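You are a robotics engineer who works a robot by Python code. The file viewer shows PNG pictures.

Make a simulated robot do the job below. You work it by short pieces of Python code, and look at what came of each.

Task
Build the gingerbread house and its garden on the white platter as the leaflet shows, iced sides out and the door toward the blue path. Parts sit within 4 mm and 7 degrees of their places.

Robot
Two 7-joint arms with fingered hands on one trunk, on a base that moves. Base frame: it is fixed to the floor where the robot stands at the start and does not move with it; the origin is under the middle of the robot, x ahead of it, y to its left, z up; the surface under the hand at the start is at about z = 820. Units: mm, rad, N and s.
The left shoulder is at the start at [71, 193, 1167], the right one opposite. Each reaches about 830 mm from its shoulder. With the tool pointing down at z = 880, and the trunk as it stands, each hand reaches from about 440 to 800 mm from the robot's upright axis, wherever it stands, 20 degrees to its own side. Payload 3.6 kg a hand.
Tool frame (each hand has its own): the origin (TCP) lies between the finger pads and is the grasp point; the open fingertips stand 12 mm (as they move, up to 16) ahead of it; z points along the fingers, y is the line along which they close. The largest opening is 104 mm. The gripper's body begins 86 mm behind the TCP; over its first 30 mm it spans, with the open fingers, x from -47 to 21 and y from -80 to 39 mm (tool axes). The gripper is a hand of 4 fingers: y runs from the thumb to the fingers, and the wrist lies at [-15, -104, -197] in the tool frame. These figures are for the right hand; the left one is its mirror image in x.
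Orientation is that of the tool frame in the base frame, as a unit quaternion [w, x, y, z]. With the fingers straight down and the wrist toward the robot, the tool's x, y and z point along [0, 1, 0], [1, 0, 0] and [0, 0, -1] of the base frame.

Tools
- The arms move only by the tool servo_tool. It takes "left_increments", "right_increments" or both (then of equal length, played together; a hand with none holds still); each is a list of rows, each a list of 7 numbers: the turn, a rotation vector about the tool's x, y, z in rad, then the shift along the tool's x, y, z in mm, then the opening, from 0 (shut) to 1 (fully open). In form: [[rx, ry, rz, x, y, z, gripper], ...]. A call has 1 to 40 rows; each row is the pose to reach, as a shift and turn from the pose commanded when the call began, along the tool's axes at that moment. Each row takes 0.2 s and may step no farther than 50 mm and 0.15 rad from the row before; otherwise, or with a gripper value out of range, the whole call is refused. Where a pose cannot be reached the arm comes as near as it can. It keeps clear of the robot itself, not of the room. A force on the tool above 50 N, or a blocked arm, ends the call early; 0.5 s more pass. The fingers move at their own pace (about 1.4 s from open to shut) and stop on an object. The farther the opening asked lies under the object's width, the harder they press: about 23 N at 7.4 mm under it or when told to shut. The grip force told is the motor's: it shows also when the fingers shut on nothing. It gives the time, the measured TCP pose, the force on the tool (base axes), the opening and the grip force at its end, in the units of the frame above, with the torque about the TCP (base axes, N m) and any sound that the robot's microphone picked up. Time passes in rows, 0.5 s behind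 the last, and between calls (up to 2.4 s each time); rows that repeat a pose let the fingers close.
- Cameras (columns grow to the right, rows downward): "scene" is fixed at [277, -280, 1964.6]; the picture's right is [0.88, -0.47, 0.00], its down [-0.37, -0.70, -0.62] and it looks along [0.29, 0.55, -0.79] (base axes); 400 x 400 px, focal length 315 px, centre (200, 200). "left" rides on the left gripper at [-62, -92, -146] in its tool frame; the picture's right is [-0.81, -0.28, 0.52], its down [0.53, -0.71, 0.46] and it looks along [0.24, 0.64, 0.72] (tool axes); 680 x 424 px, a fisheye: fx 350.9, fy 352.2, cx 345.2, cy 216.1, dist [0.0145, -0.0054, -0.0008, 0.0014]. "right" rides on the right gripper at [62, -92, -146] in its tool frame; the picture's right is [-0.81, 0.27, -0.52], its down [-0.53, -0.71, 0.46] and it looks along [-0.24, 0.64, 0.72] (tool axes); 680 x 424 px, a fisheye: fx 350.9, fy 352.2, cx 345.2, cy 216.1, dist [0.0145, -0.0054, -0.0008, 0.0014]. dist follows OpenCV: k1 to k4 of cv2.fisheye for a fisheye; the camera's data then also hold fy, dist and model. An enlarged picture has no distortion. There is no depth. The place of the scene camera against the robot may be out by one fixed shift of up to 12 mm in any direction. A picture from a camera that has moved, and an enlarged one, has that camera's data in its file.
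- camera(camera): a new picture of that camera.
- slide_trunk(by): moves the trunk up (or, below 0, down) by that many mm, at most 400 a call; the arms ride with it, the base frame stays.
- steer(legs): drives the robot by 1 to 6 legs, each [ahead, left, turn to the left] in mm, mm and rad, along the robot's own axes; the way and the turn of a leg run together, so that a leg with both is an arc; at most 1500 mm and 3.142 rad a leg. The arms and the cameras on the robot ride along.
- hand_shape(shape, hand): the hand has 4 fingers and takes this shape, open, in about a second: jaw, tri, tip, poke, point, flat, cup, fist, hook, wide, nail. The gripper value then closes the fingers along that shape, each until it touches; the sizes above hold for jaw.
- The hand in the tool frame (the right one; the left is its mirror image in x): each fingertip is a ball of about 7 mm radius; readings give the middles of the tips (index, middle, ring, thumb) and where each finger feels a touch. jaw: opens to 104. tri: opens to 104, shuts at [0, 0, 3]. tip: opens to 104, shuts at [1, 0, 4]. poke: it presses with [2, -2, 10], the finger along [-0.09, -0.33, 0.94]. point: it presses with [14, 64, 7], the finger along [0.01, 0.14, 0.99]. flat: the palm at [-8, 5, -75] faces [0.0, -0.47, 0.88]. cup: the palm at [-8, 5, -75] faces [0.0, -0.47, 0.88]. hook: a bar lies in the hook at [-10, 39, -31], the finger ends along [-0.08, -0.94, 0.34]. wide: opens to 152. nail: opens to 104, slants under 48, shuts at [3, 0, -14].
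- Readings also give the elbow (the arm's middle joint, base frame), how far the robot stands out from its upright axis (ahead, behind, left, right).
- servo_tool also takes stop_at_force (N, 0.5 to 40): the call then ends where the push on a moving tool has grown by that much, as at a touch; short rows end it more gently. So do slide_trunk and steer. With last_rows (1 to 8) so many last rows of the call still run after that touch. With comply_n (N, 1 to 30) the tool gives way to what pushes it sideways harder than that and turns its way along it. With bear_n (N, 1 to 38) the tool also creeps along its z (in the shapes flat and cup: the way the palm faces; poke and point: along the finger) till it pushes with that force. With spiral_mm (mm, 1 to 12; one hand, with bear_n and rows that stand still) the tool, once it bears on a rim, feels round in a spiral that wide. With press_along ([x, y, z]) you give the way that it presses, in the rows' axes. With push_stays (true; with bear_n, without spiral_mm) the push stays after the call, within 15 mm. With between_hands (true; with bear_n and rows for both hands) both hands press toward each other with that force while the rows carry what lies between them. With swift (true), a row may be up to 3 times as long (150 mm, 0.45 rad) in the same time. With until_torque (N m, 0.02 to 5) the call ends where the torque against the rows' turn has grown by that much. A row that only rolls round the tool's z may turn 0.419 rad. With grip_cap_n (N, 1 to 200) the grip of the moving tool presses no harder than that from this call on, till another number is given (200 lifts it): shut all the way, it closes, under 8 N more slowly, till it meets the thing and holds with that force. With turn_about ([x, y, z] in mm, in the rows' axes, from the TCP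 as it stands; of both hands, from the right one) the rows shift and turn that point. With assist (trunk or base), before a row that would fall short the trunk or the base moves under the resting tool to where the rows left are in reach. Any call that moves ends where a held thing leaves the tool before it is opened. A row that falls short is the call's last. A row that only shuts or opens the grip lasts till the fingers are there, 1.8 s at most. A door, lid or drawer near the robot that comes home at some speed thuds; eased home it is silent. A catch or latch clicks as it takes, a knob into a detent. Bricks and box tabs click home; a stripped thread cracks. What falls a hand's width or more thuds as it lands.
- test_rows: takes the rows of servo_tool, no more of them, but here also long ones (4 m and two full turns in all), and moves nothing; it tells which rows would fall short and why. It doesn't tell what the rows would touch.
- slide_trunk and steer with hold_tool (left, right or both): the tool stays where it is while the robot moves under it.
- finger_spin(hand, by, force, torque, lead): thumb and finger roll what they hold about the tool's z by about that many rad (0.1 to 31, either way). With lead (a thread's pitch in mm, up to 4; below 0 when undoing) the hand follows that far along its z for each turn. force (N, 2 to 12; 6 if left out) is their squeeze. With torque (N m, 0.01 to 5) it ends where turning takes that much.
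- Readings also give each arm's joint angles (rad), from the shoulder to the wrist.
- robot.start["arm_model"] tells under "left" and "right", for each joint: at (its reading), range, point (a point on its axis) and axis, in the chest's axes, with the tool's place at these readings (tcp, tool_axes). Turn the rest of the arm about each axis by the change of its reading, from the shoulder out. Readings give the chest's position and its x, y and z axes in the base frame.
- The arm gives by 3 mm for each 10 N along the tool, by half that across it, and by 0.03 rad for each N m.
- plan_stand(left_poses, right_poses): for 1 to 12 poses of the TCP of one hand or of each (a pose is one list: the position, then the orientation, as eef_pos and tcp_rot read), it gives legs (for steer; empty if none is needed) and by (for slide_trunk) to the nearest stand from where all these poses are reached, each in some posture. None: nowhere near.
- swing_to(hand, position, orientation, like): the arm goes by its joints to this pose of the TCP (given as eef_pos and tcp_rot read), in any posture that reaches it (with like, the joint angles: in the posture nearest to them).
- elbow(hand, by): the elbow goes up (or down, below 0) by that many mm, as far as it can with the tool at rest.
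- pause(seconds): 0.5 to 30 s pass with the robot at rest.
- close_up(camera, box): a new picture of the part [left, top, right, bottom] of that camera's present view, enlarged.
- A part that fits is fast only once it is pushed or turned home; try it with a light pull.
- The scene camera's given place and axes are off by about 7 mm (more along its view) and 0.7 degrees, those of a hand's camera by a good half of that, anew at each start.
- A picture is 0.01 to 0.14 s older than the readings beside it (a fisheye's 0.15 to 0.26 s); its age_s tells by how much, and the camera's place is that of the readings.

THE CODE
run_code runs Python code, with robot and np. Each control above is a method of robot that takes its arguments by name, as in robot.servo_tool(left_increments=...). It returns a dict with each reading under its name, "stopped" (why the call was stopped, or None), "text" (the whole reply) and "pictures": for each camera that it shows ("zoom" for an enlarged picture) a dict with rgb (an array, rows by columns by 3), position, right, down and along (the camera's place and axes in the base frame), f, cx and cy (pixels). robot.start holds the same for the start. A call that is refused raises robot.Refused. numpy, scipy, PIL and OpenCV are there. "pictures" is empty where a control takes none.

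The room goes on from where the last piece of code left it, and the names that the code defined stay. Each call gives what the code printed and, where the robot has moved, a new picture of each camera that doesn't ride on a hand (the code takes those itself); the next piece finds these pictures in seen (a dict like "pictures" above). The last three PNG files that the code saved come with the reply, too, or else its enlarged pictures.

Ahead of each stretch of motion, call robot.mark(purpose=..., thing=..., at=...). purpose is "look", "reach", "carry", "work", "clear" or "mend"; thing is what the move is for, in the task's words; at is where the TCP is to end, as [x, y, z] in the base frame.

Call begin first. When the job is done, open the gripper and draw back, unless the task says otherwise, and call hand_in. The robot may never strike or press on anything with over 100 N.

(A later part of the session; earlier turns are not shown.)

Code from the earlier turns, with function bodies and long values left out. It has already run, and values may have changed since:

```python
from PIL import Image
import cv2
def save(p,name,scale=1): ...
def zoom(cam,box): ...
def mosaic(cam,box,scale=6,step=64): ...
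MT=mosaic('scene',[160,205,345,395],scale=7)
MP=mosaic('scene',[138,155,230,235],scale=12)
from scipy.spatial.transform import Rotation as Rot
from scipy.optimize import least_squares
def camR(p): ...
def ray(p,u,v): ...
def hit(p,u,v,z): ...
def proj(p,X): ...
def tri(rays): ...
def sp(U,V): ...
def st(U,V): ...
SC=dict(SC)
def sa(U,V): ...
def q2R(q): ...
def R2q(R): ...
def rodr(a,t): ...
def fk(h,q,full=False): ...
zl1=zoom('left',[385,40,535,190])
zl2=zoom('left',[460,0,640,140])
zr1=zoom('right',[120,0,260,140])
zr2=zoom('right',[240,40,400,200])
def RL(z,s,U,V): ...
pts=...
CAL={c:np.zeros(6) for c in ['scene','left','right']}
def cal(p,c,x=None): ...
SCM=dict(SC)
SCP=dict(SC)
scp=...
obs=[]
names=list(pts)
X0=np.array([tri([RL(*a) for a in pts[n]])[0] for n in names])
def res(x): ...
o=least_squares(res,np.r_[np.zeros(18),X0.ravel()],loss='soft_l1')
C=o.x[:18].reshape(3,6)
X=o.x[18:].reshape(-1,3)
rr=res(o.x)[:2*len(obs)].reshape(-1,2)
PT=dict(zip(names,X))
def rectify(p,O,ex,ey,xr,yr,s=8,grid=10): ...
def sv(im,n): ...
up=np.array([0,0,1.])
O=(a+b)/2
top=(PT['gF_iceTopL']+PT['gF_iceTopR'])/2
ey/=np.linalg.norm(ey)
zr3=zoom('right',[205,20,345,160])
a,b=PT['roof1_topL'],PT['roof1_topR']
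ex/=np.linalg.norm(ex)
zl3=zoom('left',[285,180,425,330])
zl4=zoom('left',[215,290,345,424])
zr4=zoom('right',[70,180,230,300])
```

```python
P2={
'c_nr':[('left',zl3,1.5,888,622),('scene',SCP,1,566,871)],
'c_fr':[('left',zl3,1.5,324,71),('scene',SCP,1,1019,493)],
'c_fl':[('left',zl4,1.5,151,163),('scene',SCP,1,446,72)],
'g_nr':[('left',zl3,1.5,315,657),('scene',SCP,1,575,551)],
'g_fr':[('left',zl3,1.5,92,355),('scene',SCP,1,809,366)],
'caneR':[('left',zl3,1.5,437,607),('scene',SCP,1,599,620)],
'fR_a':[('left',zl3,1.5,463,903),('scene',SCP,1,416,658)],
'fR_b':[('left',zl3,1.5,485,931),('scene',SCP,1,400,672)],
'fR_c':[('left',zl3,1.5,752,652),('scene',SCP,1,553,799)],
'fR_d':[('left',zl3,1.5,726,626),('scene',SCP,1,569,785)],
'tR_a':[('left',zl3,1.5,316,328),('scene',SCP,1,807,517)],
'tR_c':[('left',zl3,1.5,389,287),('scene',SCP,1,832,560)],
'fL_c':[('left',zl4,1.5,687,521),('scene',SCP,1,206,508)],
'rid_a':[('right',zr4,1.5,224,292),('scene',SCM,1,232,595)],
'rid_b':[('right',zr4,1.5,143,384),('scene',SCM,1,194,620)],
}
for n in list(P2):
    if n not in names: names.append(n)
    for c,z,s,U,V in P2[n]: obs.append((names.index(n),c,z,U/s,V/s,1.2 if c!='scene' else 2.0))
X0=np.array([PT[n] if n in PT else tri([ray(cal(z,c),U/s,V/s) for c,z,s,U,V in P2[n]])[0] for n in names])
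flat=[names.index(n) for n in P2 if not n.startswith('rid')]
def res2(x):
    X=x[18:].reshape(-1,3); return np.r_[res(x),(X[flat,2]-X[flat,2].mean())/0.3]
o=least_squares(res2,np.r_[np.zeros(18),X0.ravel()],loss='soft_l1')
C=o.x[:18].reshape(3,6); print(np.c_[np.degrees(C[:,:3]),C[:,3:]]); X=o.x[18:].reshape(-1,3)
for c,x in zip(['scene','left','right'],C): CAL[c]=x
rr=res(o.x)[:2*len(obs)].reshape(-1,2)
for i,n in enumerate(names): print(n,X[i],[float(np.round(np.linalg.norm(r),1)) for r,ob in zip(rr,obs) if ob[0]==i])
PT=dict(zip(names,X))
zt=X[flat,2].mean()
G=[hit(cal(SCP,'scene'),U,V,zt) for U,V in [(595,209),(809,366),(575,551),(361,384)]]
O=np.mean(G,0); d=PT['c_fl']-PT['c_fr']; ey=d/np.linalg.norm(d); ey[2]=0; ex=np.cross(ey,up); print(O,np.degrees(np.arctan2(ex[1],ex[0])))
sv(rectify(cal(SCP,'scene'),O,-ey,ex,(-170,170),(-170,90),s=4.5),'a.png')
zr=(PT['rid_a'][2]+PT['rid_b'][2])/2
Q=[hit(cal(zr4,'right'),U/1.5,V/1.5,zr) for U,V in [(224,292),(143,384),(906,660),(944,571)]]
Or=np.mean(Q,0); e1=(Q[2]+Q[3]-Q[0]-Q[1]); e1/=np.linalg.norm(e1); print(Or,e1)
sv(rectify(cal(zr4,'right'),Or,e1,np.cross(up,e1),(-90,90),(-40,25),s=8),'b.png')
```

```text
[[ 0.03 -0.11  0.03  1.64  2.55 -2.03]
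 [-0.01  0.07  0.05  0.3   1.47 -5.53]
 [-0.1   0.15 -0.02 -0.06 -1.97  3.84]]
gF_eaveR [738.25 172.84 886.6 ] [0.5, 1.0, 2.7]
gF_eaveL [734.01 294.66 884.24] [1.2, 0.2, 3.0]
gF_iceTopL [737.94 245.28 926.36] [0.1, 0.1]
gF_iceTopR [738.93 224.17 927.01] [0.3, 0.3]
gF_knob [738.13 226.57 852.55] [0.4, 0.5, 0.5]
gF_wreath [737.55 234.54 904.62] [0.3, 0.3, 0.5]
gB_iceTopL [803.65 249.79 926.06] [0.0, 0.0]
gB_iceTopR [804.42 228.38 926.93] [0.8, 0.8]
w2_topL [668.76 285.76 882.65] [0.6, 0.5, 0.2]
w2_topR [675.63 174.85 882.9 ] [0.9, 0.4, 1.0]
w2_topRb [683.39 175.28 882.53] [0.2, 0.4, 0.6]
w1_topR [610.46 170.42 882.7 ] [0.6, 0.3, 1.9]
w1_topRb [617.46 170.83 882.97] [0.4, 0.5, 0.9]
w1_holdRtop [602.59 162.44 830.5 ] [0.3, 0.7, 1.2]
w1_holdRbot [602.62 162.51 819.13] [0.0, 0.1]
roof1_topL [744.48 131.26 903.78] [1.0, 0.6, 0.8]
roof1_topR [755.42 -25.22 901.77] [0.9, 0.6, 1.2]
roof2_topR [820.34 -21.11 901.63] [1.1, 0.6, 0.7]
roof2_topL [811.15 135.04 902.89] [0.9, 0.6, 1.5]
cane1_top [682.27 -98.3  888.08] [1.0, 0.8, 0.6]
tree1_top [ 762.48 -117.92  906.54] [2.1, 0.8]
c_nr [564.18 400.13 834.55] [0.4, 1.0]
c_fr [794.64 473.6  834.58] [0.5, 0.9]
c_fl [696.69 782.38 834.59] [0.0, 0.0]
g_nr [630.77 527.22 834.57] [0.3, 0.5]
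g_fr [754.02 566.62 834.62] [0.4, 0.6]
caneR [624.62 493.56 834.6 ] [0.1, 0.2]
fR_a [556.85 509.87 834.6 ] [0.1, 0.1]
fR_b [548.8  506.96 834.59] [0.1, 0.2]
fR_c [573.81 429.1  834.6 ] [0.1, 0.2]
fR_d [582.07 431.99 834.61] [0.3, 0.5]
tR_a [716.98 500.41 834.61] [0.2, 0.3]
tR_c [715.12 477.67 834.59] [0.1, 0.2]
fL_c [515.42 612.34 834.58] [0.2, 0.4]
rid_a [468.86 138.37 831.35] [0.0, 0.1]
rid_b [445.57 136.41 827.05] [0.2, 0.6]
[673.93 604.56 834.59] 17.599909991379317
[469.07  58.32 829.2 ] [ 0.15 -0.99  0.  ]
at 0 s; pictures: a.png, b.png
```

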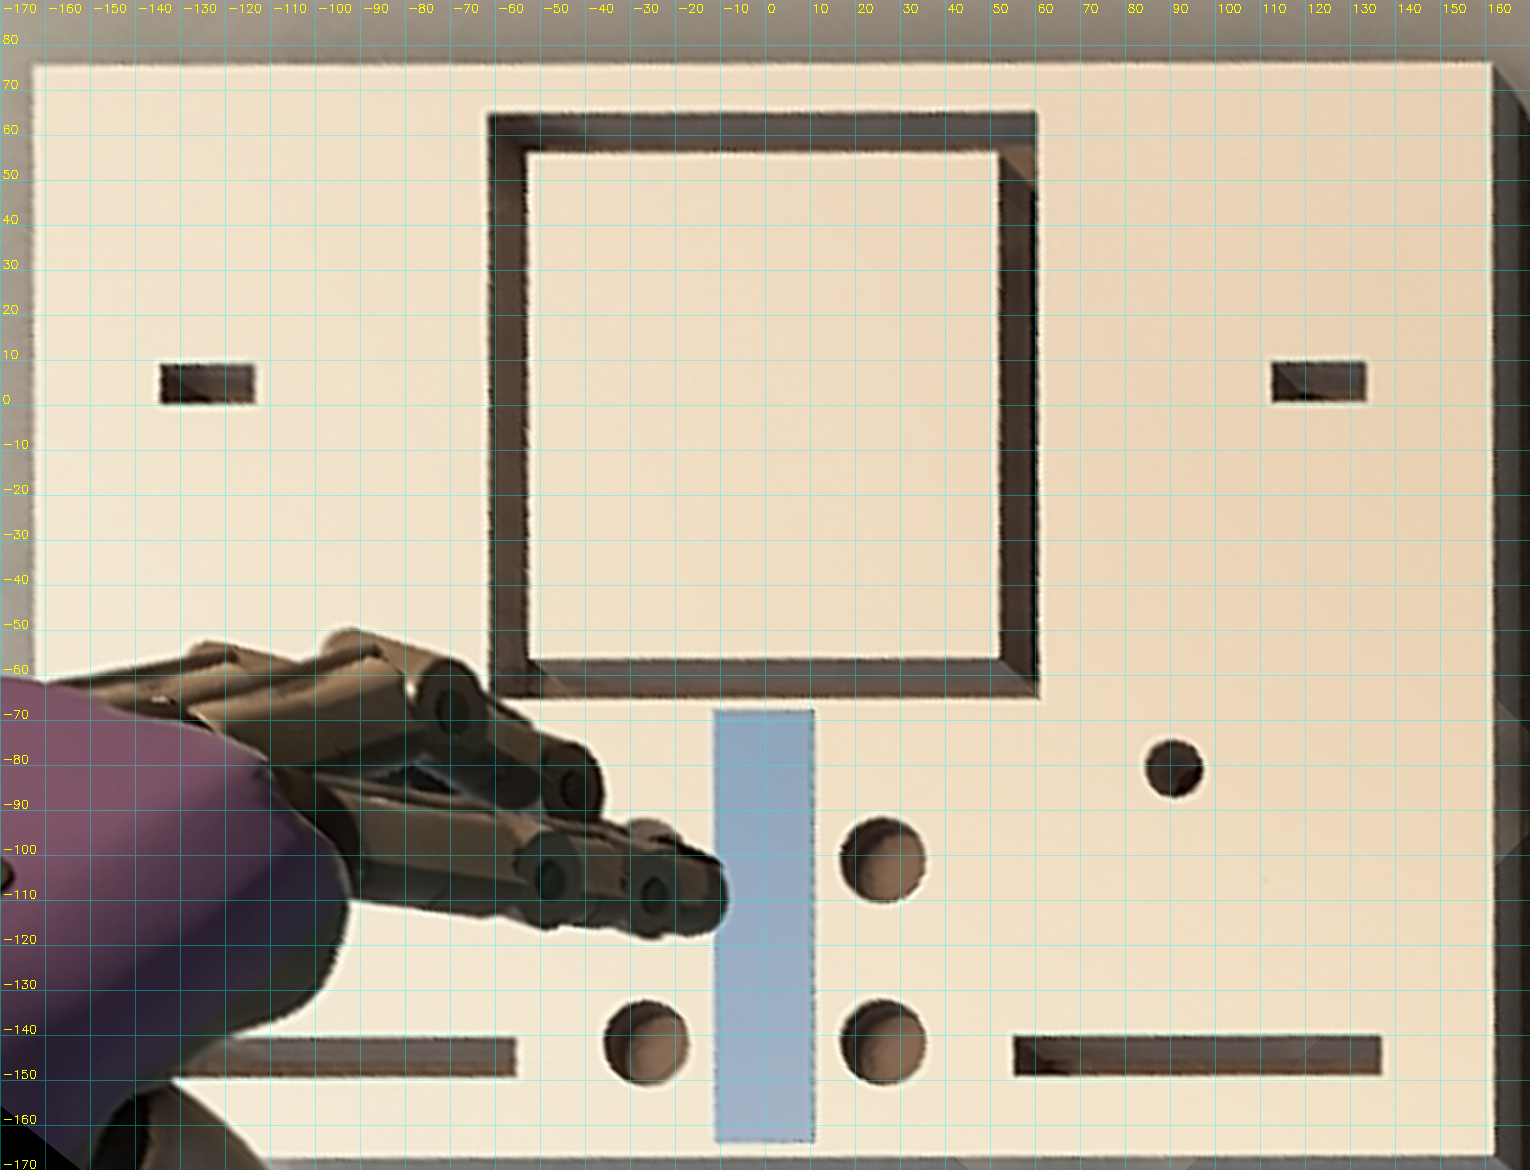

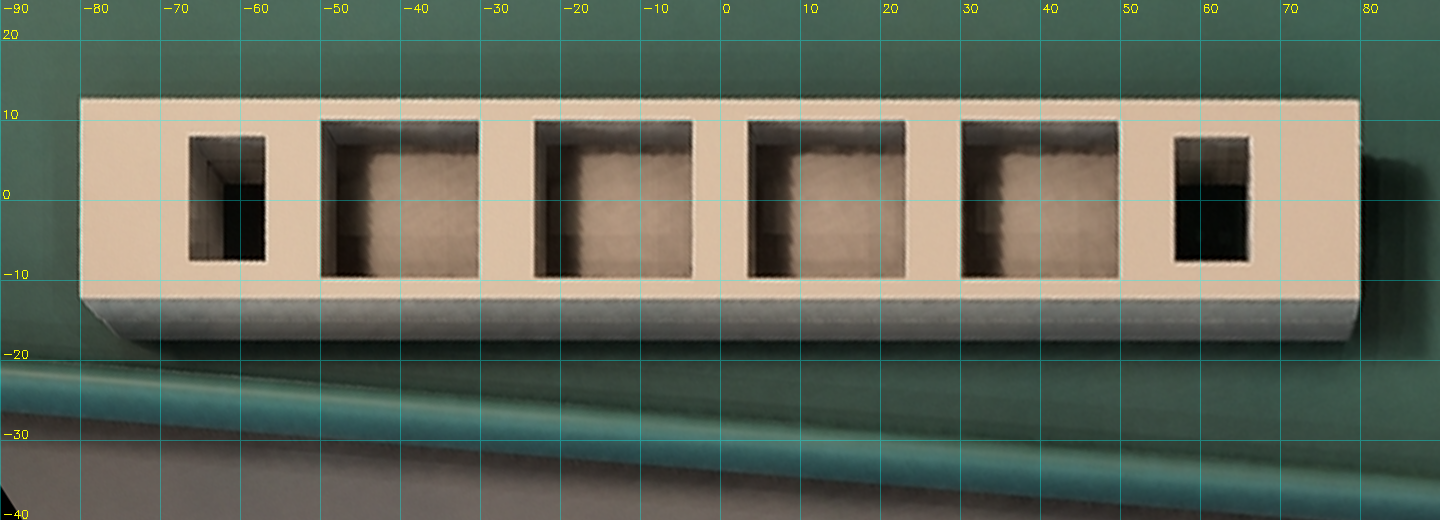

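```python
def down(yaw,phi=0,pitch=0):
    a=np.radians(yaw); y=np.array([np.cos(a),np.sin(a),0]); zz=np.array([0,0,-1.]); R=np.stack([np.cross(y,zz),y,zz],1)
    return R@Rot.from_rotvec([0,np.radians(phi),0]).as_matrix()@Rot.from_rotvec([np.radians(pitch),0,0]).as_matrix()
def pose7(p,R): return [float(v) for v in p]+[float(v) for v in R2q(R)]
PO=np.array([674.0,604.9,834.6]); PYAW=17.6
def Rz(d): return Rot.from_euler('z',d,degrees=True).as_matrix()
def PW(x,y,z=0): return PO+Rz(PYAW)@np.array([x,y,z],float)
for phi in [-70,-50,-30,30,50,70]:
    for h in ['left','right']:
        r=robot.plan_stand(**{h+'_poses':[pose7(PW(60.8,0,85),down(197.6,phi)),pose7(PW(60.8,0,105),down(197.6,phi))]}); print(phi,h,r['text'].replace('\n',' '))
print(robot.test_rows(left_increments=[[0,0,0,0,300,100,1],[0,0,0,0,420,200,1]])['text'])
```

```text
-70 left legs: None by: None
-70 right legs: None by: None
-50 left legs: None by: None
-50 right legs: [[750.0, 1200.0, 0.0]] by: -100.0
-30 left legs: None by: None
-30 right legs: [[600.0, 1200.0, 0.0]] by: 0.0
30 left legs: [[75.0, 675.0, 0.0], [0.0, 0.0, -1.047]] by: -100.0
30 right legs: [[375.0, 1200.0, 0.0]] by: 0.0
50 left legs: [[75.0, 750.0, 0.0], [0.0, 0.0, -1.047]] by: -100.0
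50 right legs: [[300.0, 1200.0, 0.0]] by: 0.0
70 left legs: [[75.0, 825.0, 0.0], [0.0, 0.0, -1.047]] by: -200.0
70 right legs: [[300.0, 1200.0, 0.0]] by: 0.0
left hand would fall short: row 2 (row 2: the arm is stretched; short by 153.0 mm and 0.0 rad; no clear posture reaches the last pose from here; it does with the base 200.0 mm ahead and 0.0 to the left; with assist the robot looks for a place from which the rows are in reach)
left fingertips at the last pose, as now bent (base frame): [[917.0, 375.0, 905.0], [918.0, 392.0, 904.0], [919.0, 409.0, 908.0], [800.0, 381.0, 906.0]]
at 0 s; pictures: scene
```

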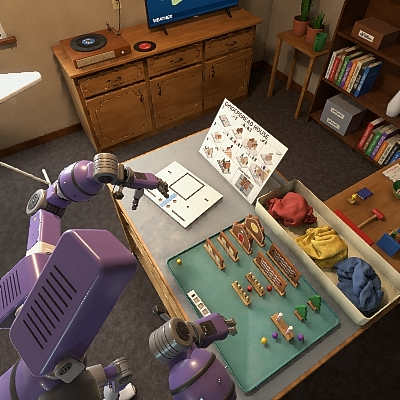

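```python
L=[pose7([741,235,915],down(3.6)),pose7([741,235,1000],down(3.6)),pose7(PW(60.8,0,80),down(17.6)),pose7(PW(-60.8,0,80),down(17.6)),pose7(PW(60.8,0,140),down(17.6))]
Rr=[pose7([807,238,915],down(3.6)),pose7([807,238,1000],down(3.6))]
print(robot.plan_stand(left_poses=L,right_poses=Rr)['text'])
for phi in [0,20,35,-20,-35]:
    print(phi,'Lwall',robot.plan_stand(left_poses=[pose7(PW(0,56.8,35),down(-72.4,phi)),pose7(PW(0,56.8,100),down(-72.4,phi)),pose7([614,226,868],down(3.6,phi))])['text'].replace('\n',' '),down(-72.4,phi)[:,2])
    print(phi,'Rwall L',robot.plan_stand(left_poses=[pose7(PW(0,-56.8,35),down(107.6,-phi)),pose7(PW(0,-56.8,100),down(107.6,-phi)),pose7([614,226,868],down(3.6,-phi))])['text'].replace('\n',' '),down(107.6,-phi)[:,2])
    print(phi,'Rwall R',robot.plan_stand(right_poses=[pose7(PW(0,-56.8,35),down(107.6,-phi)),pose7(PW(0,-56.8,100),down(107.6,-phi)),pose7([614,226,868],down(3.6,-phi))])['text'].replace('\n',' '))
```

```text
legs: [[75.0, 300.0, 0.0]]
by: -100.0
0 Lwall legs: [[75.0, 375.0, 0.0], [0.0, 0.0, -0.262]] by: -100.0 [ 0.  0. -1.]
0 Rwall L legs: [[75.0, 225.0, 0.0], [0.0, 0.0, -0.524]] by: -100.0 [ 0.  0. -1.]
0 Rwall R legs: [[75.0, 375.0, 0.0], [0.0, 0.0, 1.047]] by: 0.0
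20 Lwall legs: [[75.0, 300.0, 0.0], [0.0, 0.0, -0.262]] by: 0.0 [ 0.33  0.1  -0.94]
20 Rwall L legs: [[150.0, 0.0, 0.0]] by: -100.0 [ 0.33  0.1  -0.94]
20 Rwall R legs: [[75.0, 375.0, 0.0], [0.0, 0.0, 0.524]] by: -100.0
35 Lwall legs: [[75.0, 225.0, 0.0]] by: -200.0 [ 0.55  0.17 -0.82]
35 Rwall L legs: [[150.0, 0.0, 0.0]] by: 0.0 [ 0.55  0.17 -0.82]
35 Rwall R legs: [[75.0, 300.0, 0.0], [0.0, 0.0, 0.524]] by: 0.0
-20 Lwall legs: [[75.0, 525.0, 0.0], [0.0, 0.0, -0.524]] by: -100.0 [-0.33 -0.1  -0.94]
-20 Rwall L legs: [[75.0, 375.0, 0.0], [0.0, 0.0, -1.047]] by: -100.0 [-0.33 -0.1  -0.94]
-20 Rwall R legs: [[75.0, 450.0, 0.0], [0.0, 0.0, 1.047]] by: -100.0
-35 Lwall legs: [[75.0, 600.0, 0.0], [0.0, 0.0, -0.524]] by: -200.0 [-0.55 -0.17 -0.82]
-35 Rwall L legs: [[75.0, 450.0, 0.0], [0.0, 0.0, -1.047]] by: -100.0 [-0.55 -0.17 -0.82]
-35 Rwall R legs: [[75.0, 450.0, 0.0], [0.0, 0.0, 1.047]] by: -200.0
at 0 s; pictures: scene
```

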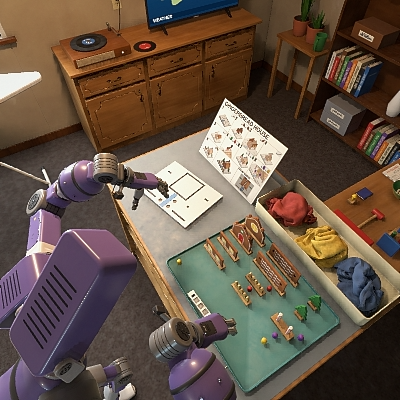

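```python
ST=dict(robot.start); LOG=[]
def upd(r,show=True):
    for k,v in r.items():
        if k not in('pictures','text'): ST[k]=v
    LOG.append({k:v for k,v in r.items() if k!='pictures'})
    return r
def P_(h): return np.array(ST[h+'_eef_pos'],float)
def R_(h): return q2R(ST[h+'_tcp_rot'])
robot.mark(purpose='reach',thing='back gable of the gingerbread house',at=[487,219,961])
r=upd(robot.steer(legs=[[75,297,0]])); print(r['stopped'],ST['robot x, y, heading'],ST['chest position'])
PICS=[]
def snap(h,box,tag=''):
    z=dict(zoom(h,box)); z['cam']=h; z['tag']=tag
    if h!='scene': z['tcp']=P_(h); z['Rt']=R_(h); z['q']=np.array(ST[h+'_joint angles'])
    z['clock']=ST.get('clock'); PICS.append(z); return z
pl=robot.camera(camera='left')['pictures']['left']; pr=robot.camera(camera='right')['pictures']['right']
save(pl,'a.png',1.5); save(pr,'b.png',1.5)
print(r['text'])
```

```text
None [78.9, 298.0, -0.0] [129.0, 299.2, 1175.6]
clock: 3.5
left_eef_pos: [514.2, 679.6, 1108.9]
left_tcp_rot: [-0.001, 0.707, 0.707, 0.0]
left_contact_force: [0.0, -0.2, 0.8]
left_ft_torque: [0.0, 0.0, 0.0]
left_gripper_width: 103.5
left_grip_force: 0.0
left_shape: jaw
left_fingertips: [[-5.8, 58.2, 2.8], [10.8, 59.6, 4.4], [28.6, 60.5, -0.1], [0.1, -58.6, 2.7]]
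left_joint angles: [1.056, 1.377, 0.056, 2.053, 1.386, -1.634, 0.461]
left_elbow: [202.2, 796.4, 1134.4]
right_eef_pos: [489.3, 216.8, 1061.8]
right_tcp_rot: [0.0, 0.707, 0.707, 0.0]
right_contact_force: [0.3, 0.4, -0.1]
right_ft_torque: [0.0, 0.0, 0.03]
right_gripper_width: 103.8
right_grip_force: 0.0
right_shape: jaw
right_fingertips: [[5.8, 57.9, 2.9], [-11.0, 59.1, 4.0], [-27.3, 58.7, 0.0], [-0.1, -58.8, 2.7]]
right_joint angles: [1.969, 0.667, -1.086, 2.402, -1.988, 1.957, -1.63]
right_elbow: [404.4, -66.4, 1153.2]
trunk travel left (down, up): [-400.0, 136.0]
robot x, y, heading: [78.9, 298.0, -0.0]
stands out: [515.0, 260.0, 569.0, 438.0]
chest position: [129.0, 299.2, 1175.6]
chest axes: [[0.8808, -0.0001, -0.4735], [0.0, 1.0, -0.0002], [0.4735, 0.0002, 0.8808]]
at 4 s; pictures: scene, a.png, b.png
```

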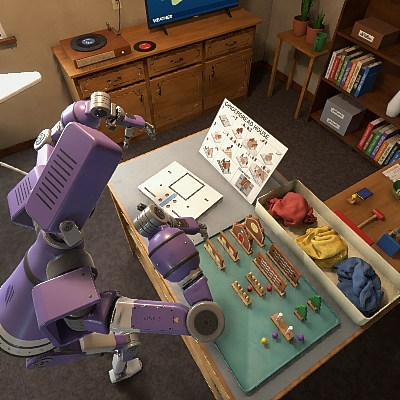

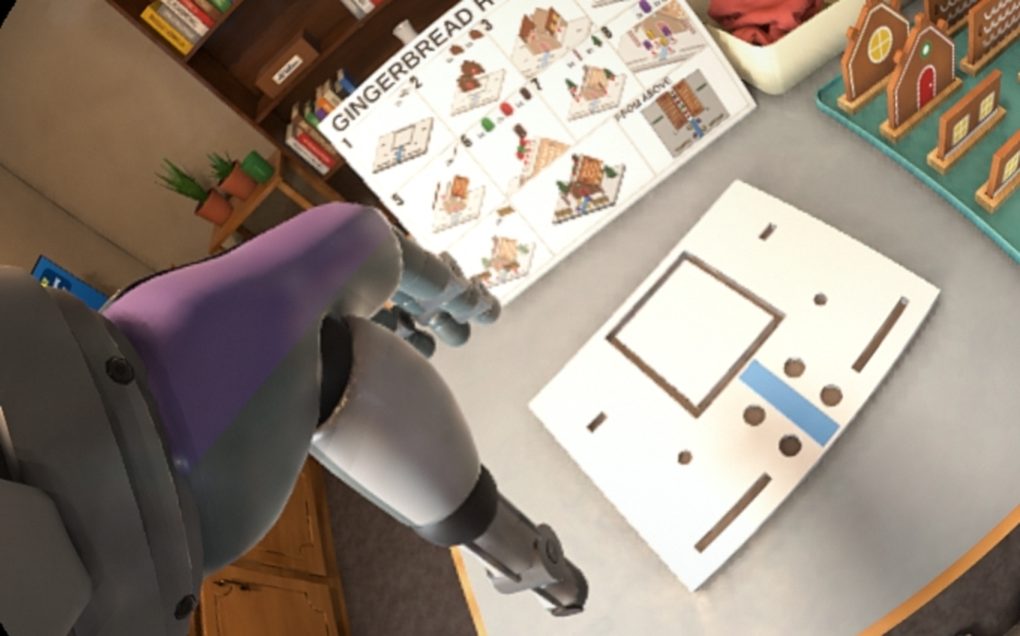

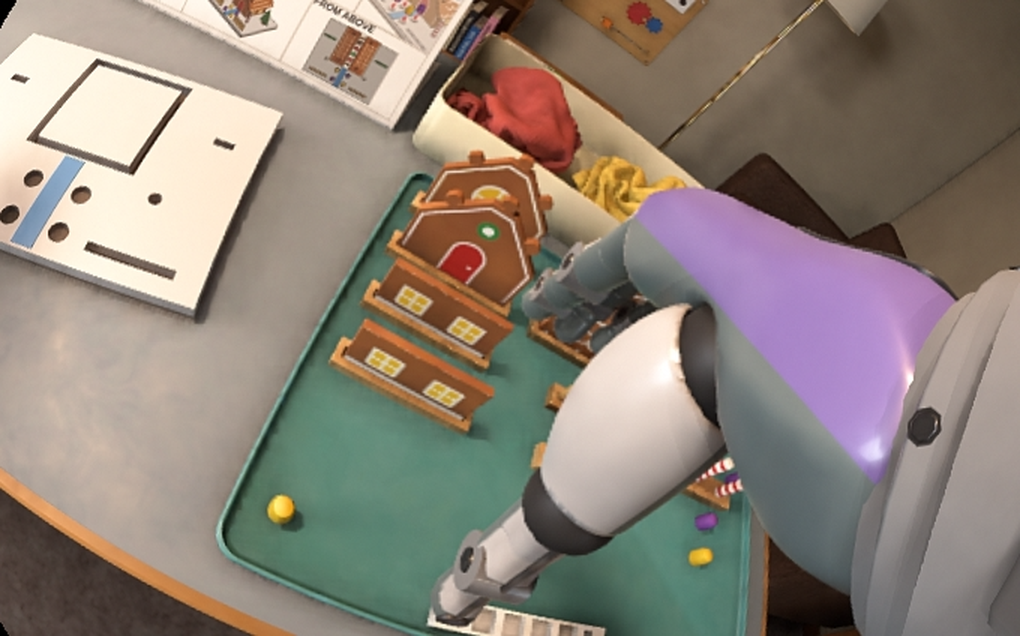

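```python
def keep(z,c,tag,st):
    z=dict(z); z['cam']=c; z['tag']=tag; z['clock']=0.0
    if c!='scene': z['tcp']=np.array(st[c+'_eef_pos']); z['Rt']=q2R(st[c+'_tcp_rot'])
    PICS.append(z); return z
for z,c,t in [(zl1,'left','tray'),(zl2,'left','tray2'),(zl3,'left','plat'),(zl4,'left','plat'),(zr1,'right','tray'),(zr2,'right','tray2'),(zr3,'right','roof'),(zr4,'right','ridge')]: keep(z,c,t,robot.start)
a1=snap('left',[385,130,565,310],'plat'); a2=snap('left',[440,220,630,410],'plat'); a3=snap('left',[535,0,680,145],'tray')
b1=snap('right',[0,20,195,215],'plat'); b2=snap('right',[245,90,385,230],'tray'); b3=snap('right',[205,165,345,305],'tray')
s1=snap('scene',[150,158,216,224],'plat'); s2=snap('scene',[138,170,204,236],'plat')
z=zoom('left',[300,30,440,170]); save(z,'a.png',1.8); save(a3,'b.png',1.5); save(b2,'c.png',1.5)
```

```text
at 4 s; pictures: a.png, b.png, c.png
```

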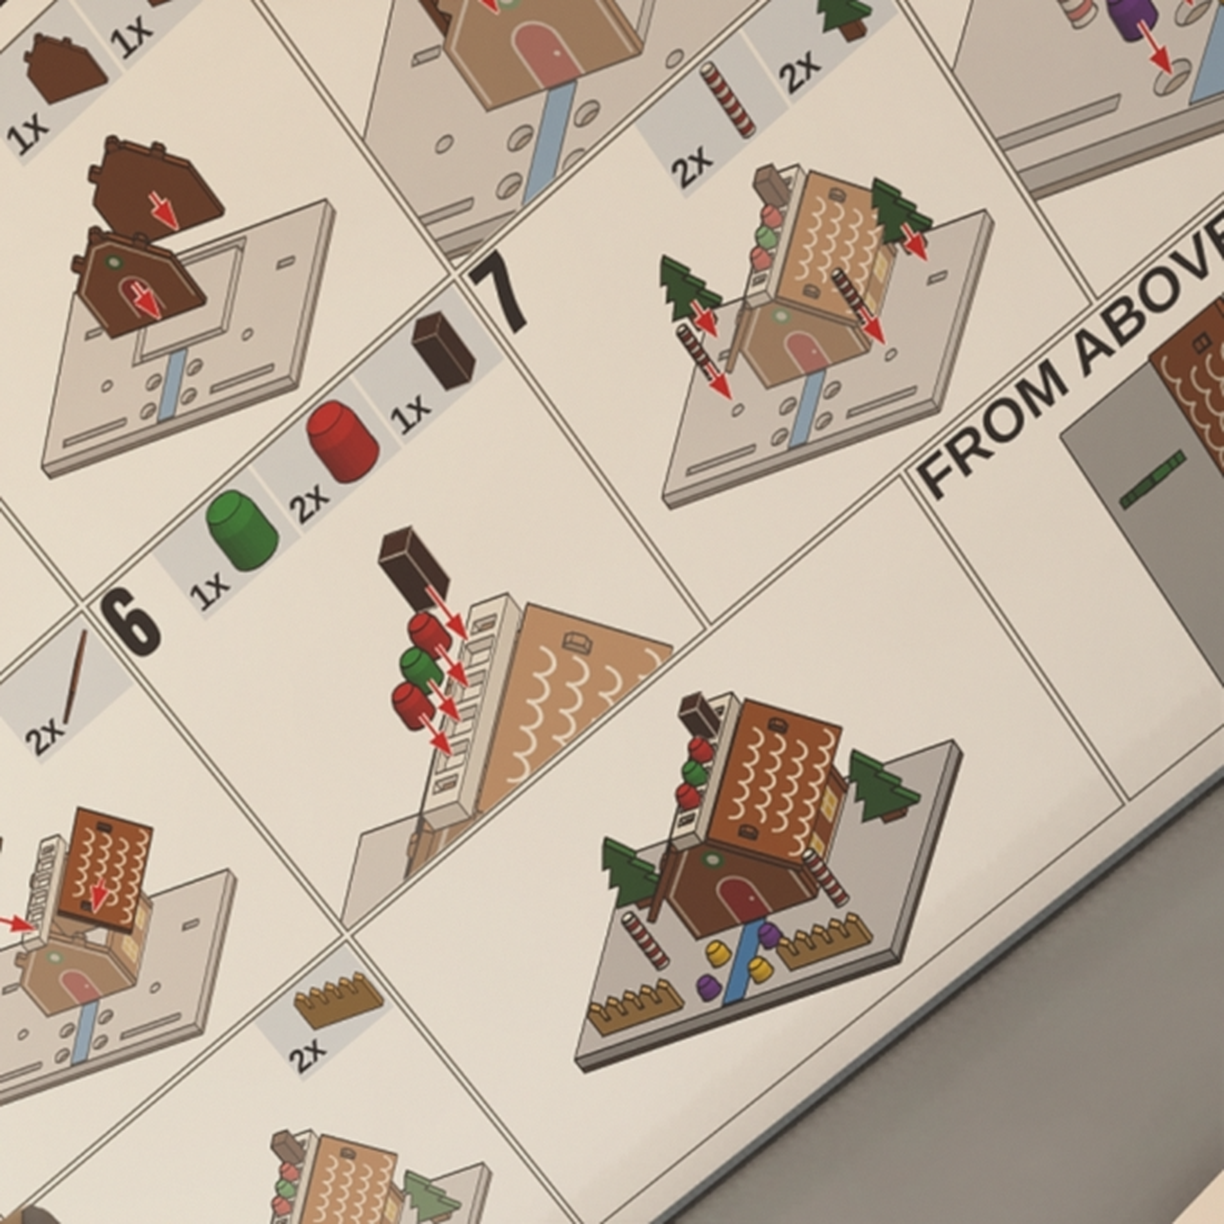

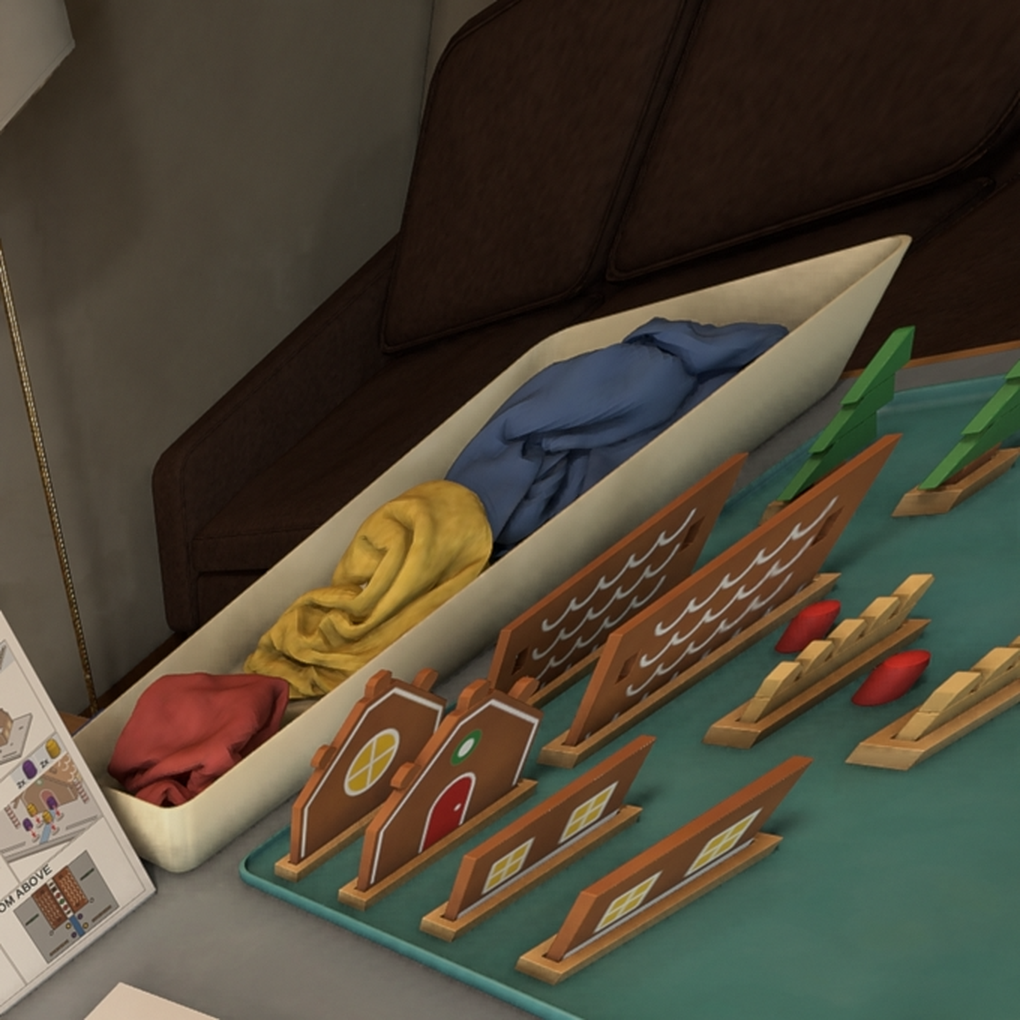

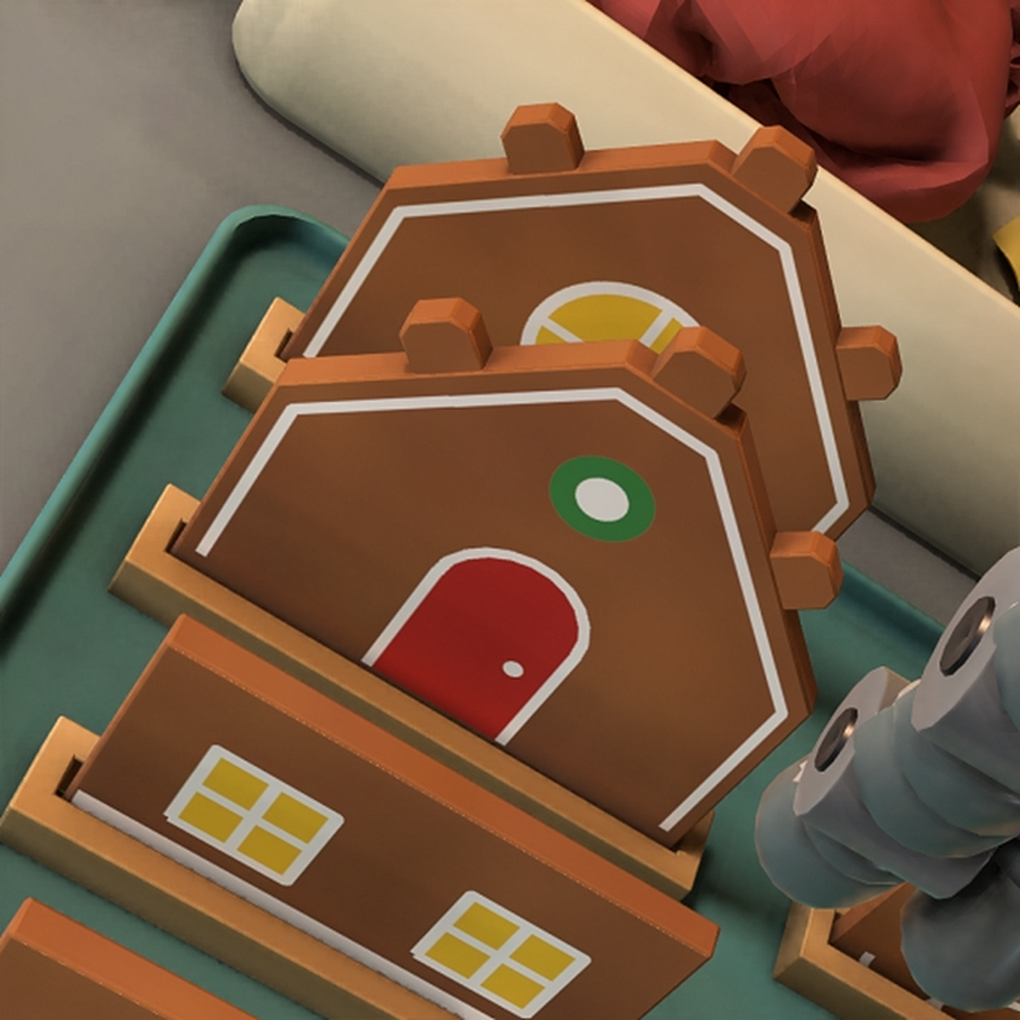

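```python
lib=r'''
from scipy.ndimage import map_coordinates, gaussian_filter
class G:
    def __init__(s): s.E=[];s.N=[];s.F=[]
    def line(s,a,b,n1,n2=None): s.E.append([a,b]); s.N.append([n1,n1 if n2 is None else n2])
    def loop(s,pts,n,closed=True):
        for i in range(len(pts)-(0 if closed else 1)): s.line(pts[i],pts[(i+1)%len(pts)],n)
    def prism(s,poly,a0,a1,axis,skip=(),skipv=()):
        # poly CCW in the two other axes (cyclic order after axis)
        i,j=(axis+1)%3,(axis+2)%3
        def P(p,a): v=[0,0,0]; v[i]=p[0]; v[j]=p[1]; v[axis]=a; return v
        n=len(poly); poly=np.array(poly,float); ns=[]
        for k in range(n):
            d=poly[(k+1)%n]-poly[k]; ns.append(P([d[1],-d[0]],0))
        for k in range(n):
            p,q=poly[k],poly[(k+1)%n]
            if k not in skip:
                s.line(P(p,a0),P(q,a0),P([0,0],-1),ns[k]); s.line(P(p,a1),P(q,a1),P([0,0],1),ns[k])
            if k not in skipv: s.line(P(p,a0),P(p,a1),ns[k-1],ns[k])
            s.F.append([P(p,a0),P(q,a0),P(q,a1),P(p,a1)])
        s.F.append([P(p,a0) for p in poly]); s.F.append([P(p,a1) for p in poly])
    def done(s): s.E=np.array(s.E,float); s.N=np.array(s.N,float); return s
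def rect(cx,cy,hx,hy): return [[cx-hx,cy-hy],[cx+hx,cy-hy],[cx+hx,cy+hy],[cx-hx,cy+hy]]
def circ(cx,cy,r,n=16): return [[cx+r*np.cos(2*np.pi*k/n)*1.0128,cy+r*np.sin(2*np.pi*k/n)*1.0128] for k in range(n)]
SH=dict(p_back=75.8,p_front=-167.,p_hw=162.,p_gx=60.8,p_gy=56.8,p_gw=4.3,p_tx=5.,p_ty=123.6,p_thy=10.7,p_cx=-80.7,p_cy=91.2,p_cr=6.4,p_dx1=-101.2,p_dx2=-141.7,p_dy=26.4,p_dr=9.5,p_fx=-144.7,p_fy=96.4,p_fhy=40.9,p_b0=-67.8,p_b1=-163.7,p_bw=11.2,
 t=3.5,g_hw=60.3,g_rise=46.5,g_tw=12.3,g_hb=62.,tab_w=7.,tab_h=11.,tab_c=3.,tab_s=32.,tab_t=3.4,i_w=56.,i_e=-2.5,i_t=41.,i_tw=10.5,i_b=-48.,i_h=1.25,
 w_hl=56.,w_h=62.,wi_y=26.,wi_z=-29.,wi_hy=12.,wi_hz=11.,r_hl=78.5,r_h=84.,r_t=3.,r_hy=61.,r_hz=32.,r_a=5.,r_b=8.,
 b_hl=78.7,b_hw=12.2,b_h=14.,b_s=61.,b_sa=4.8,b_sb=7.8,b_p=26.3,b_pw=9.8)
def g_plat(s):
    g=G(); U=[0,0,1]
    def L(p): g.loop([[a,b,0] for a,b in p],U)
    L([[s['p_front'],-s['p_hw']],[s['p_back'],-s['p_hw']],[s['p_back'],s['p_hw']],[s['p_front'],s['p_hw']]])
    w=s['p_gw']; L(rect(0,0,s['p_gx']+w,s['p_gy']+w)); L(rect(0,0,s['p_gx']-w,s['p_gy']-w))
    L(rect((s['p_b0']+s['p_b1'])/2,0,(s['p_b0']-s['p_b1'])/2,s['p_bw']))
    for k in(-1,1):
        L(rect(s['p_tx'],k*s['p_ty'],w,s['p_thy'])); L(rect(s['p_fx'],k*s['p_fy'],w,s['p_fhy']))
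        L(circ(s['p_cx'],k*s['p_cy'],s['p_cr'])); L(circ(s['p_dx1'],k*s['p_dy'],s['p_dr'])); L(circ(s['p_dx2'],k*s['p_dy'],s['p_dr']))
    return g.done()
def inset(pts,d):
    pts=np.array(pts,float); out=[]
    for i in range(len(pts)):
        ns=[]
        for a,b in((i-1,i),(i,i+1)):
            if a>=0 and b<len(pts): e=pts[b]-pts[a]; ns.append(np.array([e[1],-e[0]])/np.linalg.norm(e))
        m=np.sum(ns,0); out.append(pts[i]+d*m/(m@ns[0]))
    return out
def g_gable(s):   # origin: eave height, mid plane; iced side is -x
    g=G(); hw,r,tw,t=s['g_hw'],s['g_rise'],s['g_tw'],s['t']
    g.prism([[-hw,-s['g_hb']],[hw,-s['g_hb']],[hw,0],[tw,r],[-tw,r],[-hw,0]],-t,t,0)
    w,h,c=s['tab_w'],s['tab_h'],s['tab_c']; tp=np.array([[-w,0],[w,0],[w,h-c],[w-c,h],[-w+c,h],[-w,h-c]])
    g.prism(tp+[0,r],-s['tab_t'],s['tab_t'],0,skip=(0,))
    for k in(-1,1):
        d=np.array([k*(hw-tw),-r]); d/=np.linalg.norm(d); n=np.array([-d[1]*k,d[0]*k]); c0=np.array([k*tw,r])+d*s['tab_s']
        g.prism(c0+tp[:,:1]*d*k+tp[:,1:]*n,-s['tab_t'],s['tab_t'],0,skip=(0,))
    ic=[[s['i_w'],s['i_b']],[s['i_w'],s['i_e']],[s['i_tw'],s['i_t']],[-s['i_tw'],s['i_t']],[-s['i_w'],s['i_e']],[-s['i_w'],s['i_b']]]
    for d in(-1,1): g.loop([[-t-0.2,a,b] for a,b in inset(ic,d*s['i_h'])],[-1,0,0],False)
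    return g.done()
def g_wall(s):   # origin: top edge, mid plane
    g=G(); t=s['t']; g.prism(rect(0,-s['w_h']/2,s['w_hl'],s['w_h']/2),-t,t,0)
    for k in(-1,1): g.loop([[-t-0.2,a,b] for a,b in rect(k*s['wi_y'],s['wi_z'],s['wi_hy'],s['wi_hz'])],[-1,0,0])
    return g.done()
def g_roof(s):   # origin: top edge, mid plane
    g=G(); t=s['r_t']; g.prism(rect(0,-s['r_h']/2,s['r_hl'],s['r_h']/2),-t,t,0)
    for k in(-1,1):
        for m in(-1,1): 
            if m<0 or True: g.loop([[m*t,a,b] for a,b in rect(k*s['r_hy'],-s['r_hz'],s['r_a'],s['r_b'])],[m,0,0])
    return g.done()
def g_beam(s):   # origin: top face; long axis y
    g=G(); g.prism(rect(0,0,s['b_hw'],s['b_hl']),-s['b_h'],0,2)
    for k in(-1,1): g.loop([[a,b,0] for a,b in rect(0,k*s['b_s'],s['b_sb'],s['b_sa'])],[0,0,1])
    for k in(-1.5,-.5,.5,1.5): g.loop([[a,b,0] for a,b in rect(0,k*s['b_p'],s['b_pw'],s['b_pw'])],[0,0,1])
    return g.done()
GEO=dict(plat=g_plat,gable=g_gable,wall=g_wall,roof=g_roof,beam=g_beam)
_gc={}
def geom(kind,s=None):
    s=SH if s is None else s
    key=(kind,tuple(s.values()))
    if key not in _gc:
        if len(_gc)>600: _gc.clear()
        _gc[key]=GEO[kind](s)
    return _gc[key]
def inpoly(P,poly):
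    x,y=P[:,0],P[:,1]; c=np.zeros(len(P),bool)
    for i in range(len(poly)):
        a,b=poly[i],poly[i-1]
        if a[1]!=b[1]: c^=((a[1]>y)!=(b[1]>y))&(x<(b[0]-a[0])*(y-a[1])/(b[1]-a[1])+a[0])
    return c
def occluded(o,X,faces):
    occ=np.zeros(len(X),bool); D=X-o; L=np.linalg.norm(D,axis=1)
    for f in faces:
        n=np.sum(np.cross(f-f[0],np.roll(f,-1,0)-f[0]),0); nn=np.linalg.norm(n)
        if nn<1e-6: continue
        n/=nn; den=D@n; den[np.abs(den)<1e-9]=1e-9; t=((f[0]-o)@n)/den; m=(t>0)&((1-t)*L>1.0)&~occ
        if m.any():
            ax=[i for i in range(3) if i!=np.argmax(np.abs(n))]
            occ[np.where(m)[0][inpoly((o+D[m]*t[m,None])[:,ax],f[:,ax])]]=True
    return occ
def smooth(p):
    if '_s' not in p: p['_s']=gaussian_filter(np.asarray(p['rgb']).astype(np.float32),(0.8,0.8,0)).astype(np.float16)
    return p['_s'].astype(np.float32)
def search(p,cam,kind,T,others=(),w=6,step=7,zmin=None,mask=None,thr=2.5,s=None,sel=None):
    g=geom(kind,s); R,t=T; E=g.E@R.T+t; N=g.N@R.T; o=np.array(cam['position']); ei=[];tt=[]
    Rc=camR(cam); H,W=p['rgb'].shape[:2]
    A=proj(cam,E[:,0]);B=proj(cam,E[:,1])
    for i in range(len(E)):
        if sel is not None and not sel(g.E[i]): continue
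        if min((E[i,0]-o)@Rc[:,2],(E[i,1]-o)@Rc[:,2])<20: continue
        v=o-E[i].mean(0); v/=np.linalg.norm(v); nn=N[i]/np.linalg.norm(N[i],axis=1)[:,None]; d=nn@v
        if d.max()<0.08: continue
        L=np.linalg.norm(A[i]-B[i]); n=min(60,max(1,int(L/step)))
        if L<2.5: continue
        ei+=[i]*n; tt+=list((np.arange(n)+.5)/n)
    if not ei: return None
    ei=np.array(ei);tt=np.array(tt); X=E[ei,0]*(1-tt[:,None])+E[ei,1]*tt[:,None]; uv=proj(cam,X)
    ok=(uv[:,0]>w+3)&(uv[:,0]<W-w-3)&(uv[:,1]>w+3)&(uv[:,1]<H-w-3)
    if zmin is not None: ok&=X[:,2]>zmin
    if mask is not None: ok&=~mask(cam,X,uv)
    ei,tt,X,uv=ei[ok],tt[ok],X[ok],uv[ok]
    if len(ei)==0: return None
    faces=[np.array(f)@R.T+t for f in g.F]
    for k2,(R2,t2) in others: faces+=[np.array(f)@R2.T+t2 for f in geom(k2,s).F]
    ok=~occluded(o,X,faces); ei,tt,X,uv=ei[ok],tt[ok],X[ok],uv[ok]
    if len(ei)==0: return None
    d=proj(cam,X+1e-3*(E[ei,1]-E[ei,0]))-uv; d/=np.linalg.norm(d,axis=1)[:,None]; nr=np.stack([-d[:,1],d[:,0]],1)
    im=smooth(p); k=np.arange(-w-1,w+1.01,0.5); prof=0
    for a in(-2,-1,0,1,2):
        Q=(uv[:,None,:]+a*d[:,None,:]+k[None,:,None]*nr[:,None,:]-0.5).astype(np.float32)
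        prof=prof+cv2.remap(im,Q[...,0],Q[...,1],cv2.INTER_LINEAR)/5
    gr=np.linalg.norm(prof[:,2:]-prof[:,:-2],axis=2)/np.sqrt(3); kk=k[1:-1]
    pk=np.zeros_like(gr,bool); pk[:,1:-1]=(gr[:,1:-1]>=gr[:,:-2])&(gr[:,1:-1]>gr[:,2:])&(gr[:,1:-1]>thr)
    sc=np.where(pk,np.sqrt(gr)*np.exp(-0.5*(kk/(0.6*w))**2),0); j=sc.argmax(1); I=np.arange(len(j)); ok=sc[I,j]>0
    j=np.clip(j,1,len(kk)-2); a,b,c=gr[I,j-1],gr[I,j],gr[I,j+1]; off=kk[j]+0.25*(a-c)/np.minimum(a-2*b+c,-1e-6)
    return dict(ei=ei[ok],tt=tt[ok],uv=(uv+off[:,None]*nr)[ok],nr=nr[ok],kind=kind,n0=len(ei),g=b[ok])
def eres(m,cam,T,s=None):
    E=geom(m['kind'],s).E; X=E[m['ei'],0]*(1-m['tt'][:,None])+E[m['ei'],1]*m['tt'][:,None]
    return np.sum((proj(cam,X@T[0].T+T[1])-m['uv'])*m['nr'],1)
def dT(T,x): return (Rot.from_rotvec(x[:3]).as_matrix()@T[0],T[1]+x[3:])
def overlay(p,cam,objs,sc=1.5,ms=(),alle=False):
    im=cv2.resize(np.ascontiguousarray(p['rgb']).astype(np.uint8),None,fx=sc,fy=sc,interpolation=cv2.INTER_CUBIC); o=np.array(cam['position']); Rc=camR(cam)
    faces=[]
    for k,(R,t) in objs: faces+=[np.array(f)@R.T+t for f in geom(k).F]
    for k,(R,t) in objs:
        g=geom(k); E=g.E@R.T+t; Xs=[]
        for i,e in enumerate(E):
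            if not alle and ((g.N[i]@R.T)@(o-e.mean(0))).max()<0: continue
            if min((e-o)@Rc[:,2])<20: continue
            uv=proj(cam,e); n=int(np.clip(np.linalg.norm(uv[0]-uv[1])*sc/5,2,300)); Xs.append(e[0]+np.linspace(0,1,n)[:,None]*(e[1]-e[0]))
        if not Xs: continue
        X=np.vstack(Xs)
        if not alle: X=X[~occluded(o,X,faces)]
        for u,v in proj(cam,X)*sc:
            if 1<=u<im.shape[1]-1 and 1<=v<im.shape[0]-1: cv2.circle(im,(int((u-.5)*16),int((v-.5)*16)),14,(0,255,255),-1,cv2.LINE_AA,4)
    return im
'''
open('lib1.py','w').write(lib); exec(lib)
OB={'plat':('plat',(Rz(17.6),PO.copy())),
 'gF':('gable',(Rz(3.6),np.array([740.5,234.,885.5]))),'gB':('gable',(Rz(3.6),np.array([807.,239.2,885.5]))),
 'w1':('wall',(Rz(3.6),np.array([610.5,226.3,882.7]))),'w2':('wall',(Rz(3.6),np.array([675.8,230.5,882.7]))),
 'r1':('roof',(Rz(3.8),np.array([753,53.2,902.8]))),'r2':('roof',(Rz(3.6),np.array([818.8,57.2,902.3])))}
sv(overlay(b2,cal(b2,'right'),list(OB.values())),'a.png'); sv(overlay(a1,cal(a1,'left'),list(OB.values())),'b.png'); sv(overlay(zl1,cal(zl1,'left'),list(OB.values())),'c.png')
```

```text
at 4 s; pictures: a.png, b.png, c.png
```

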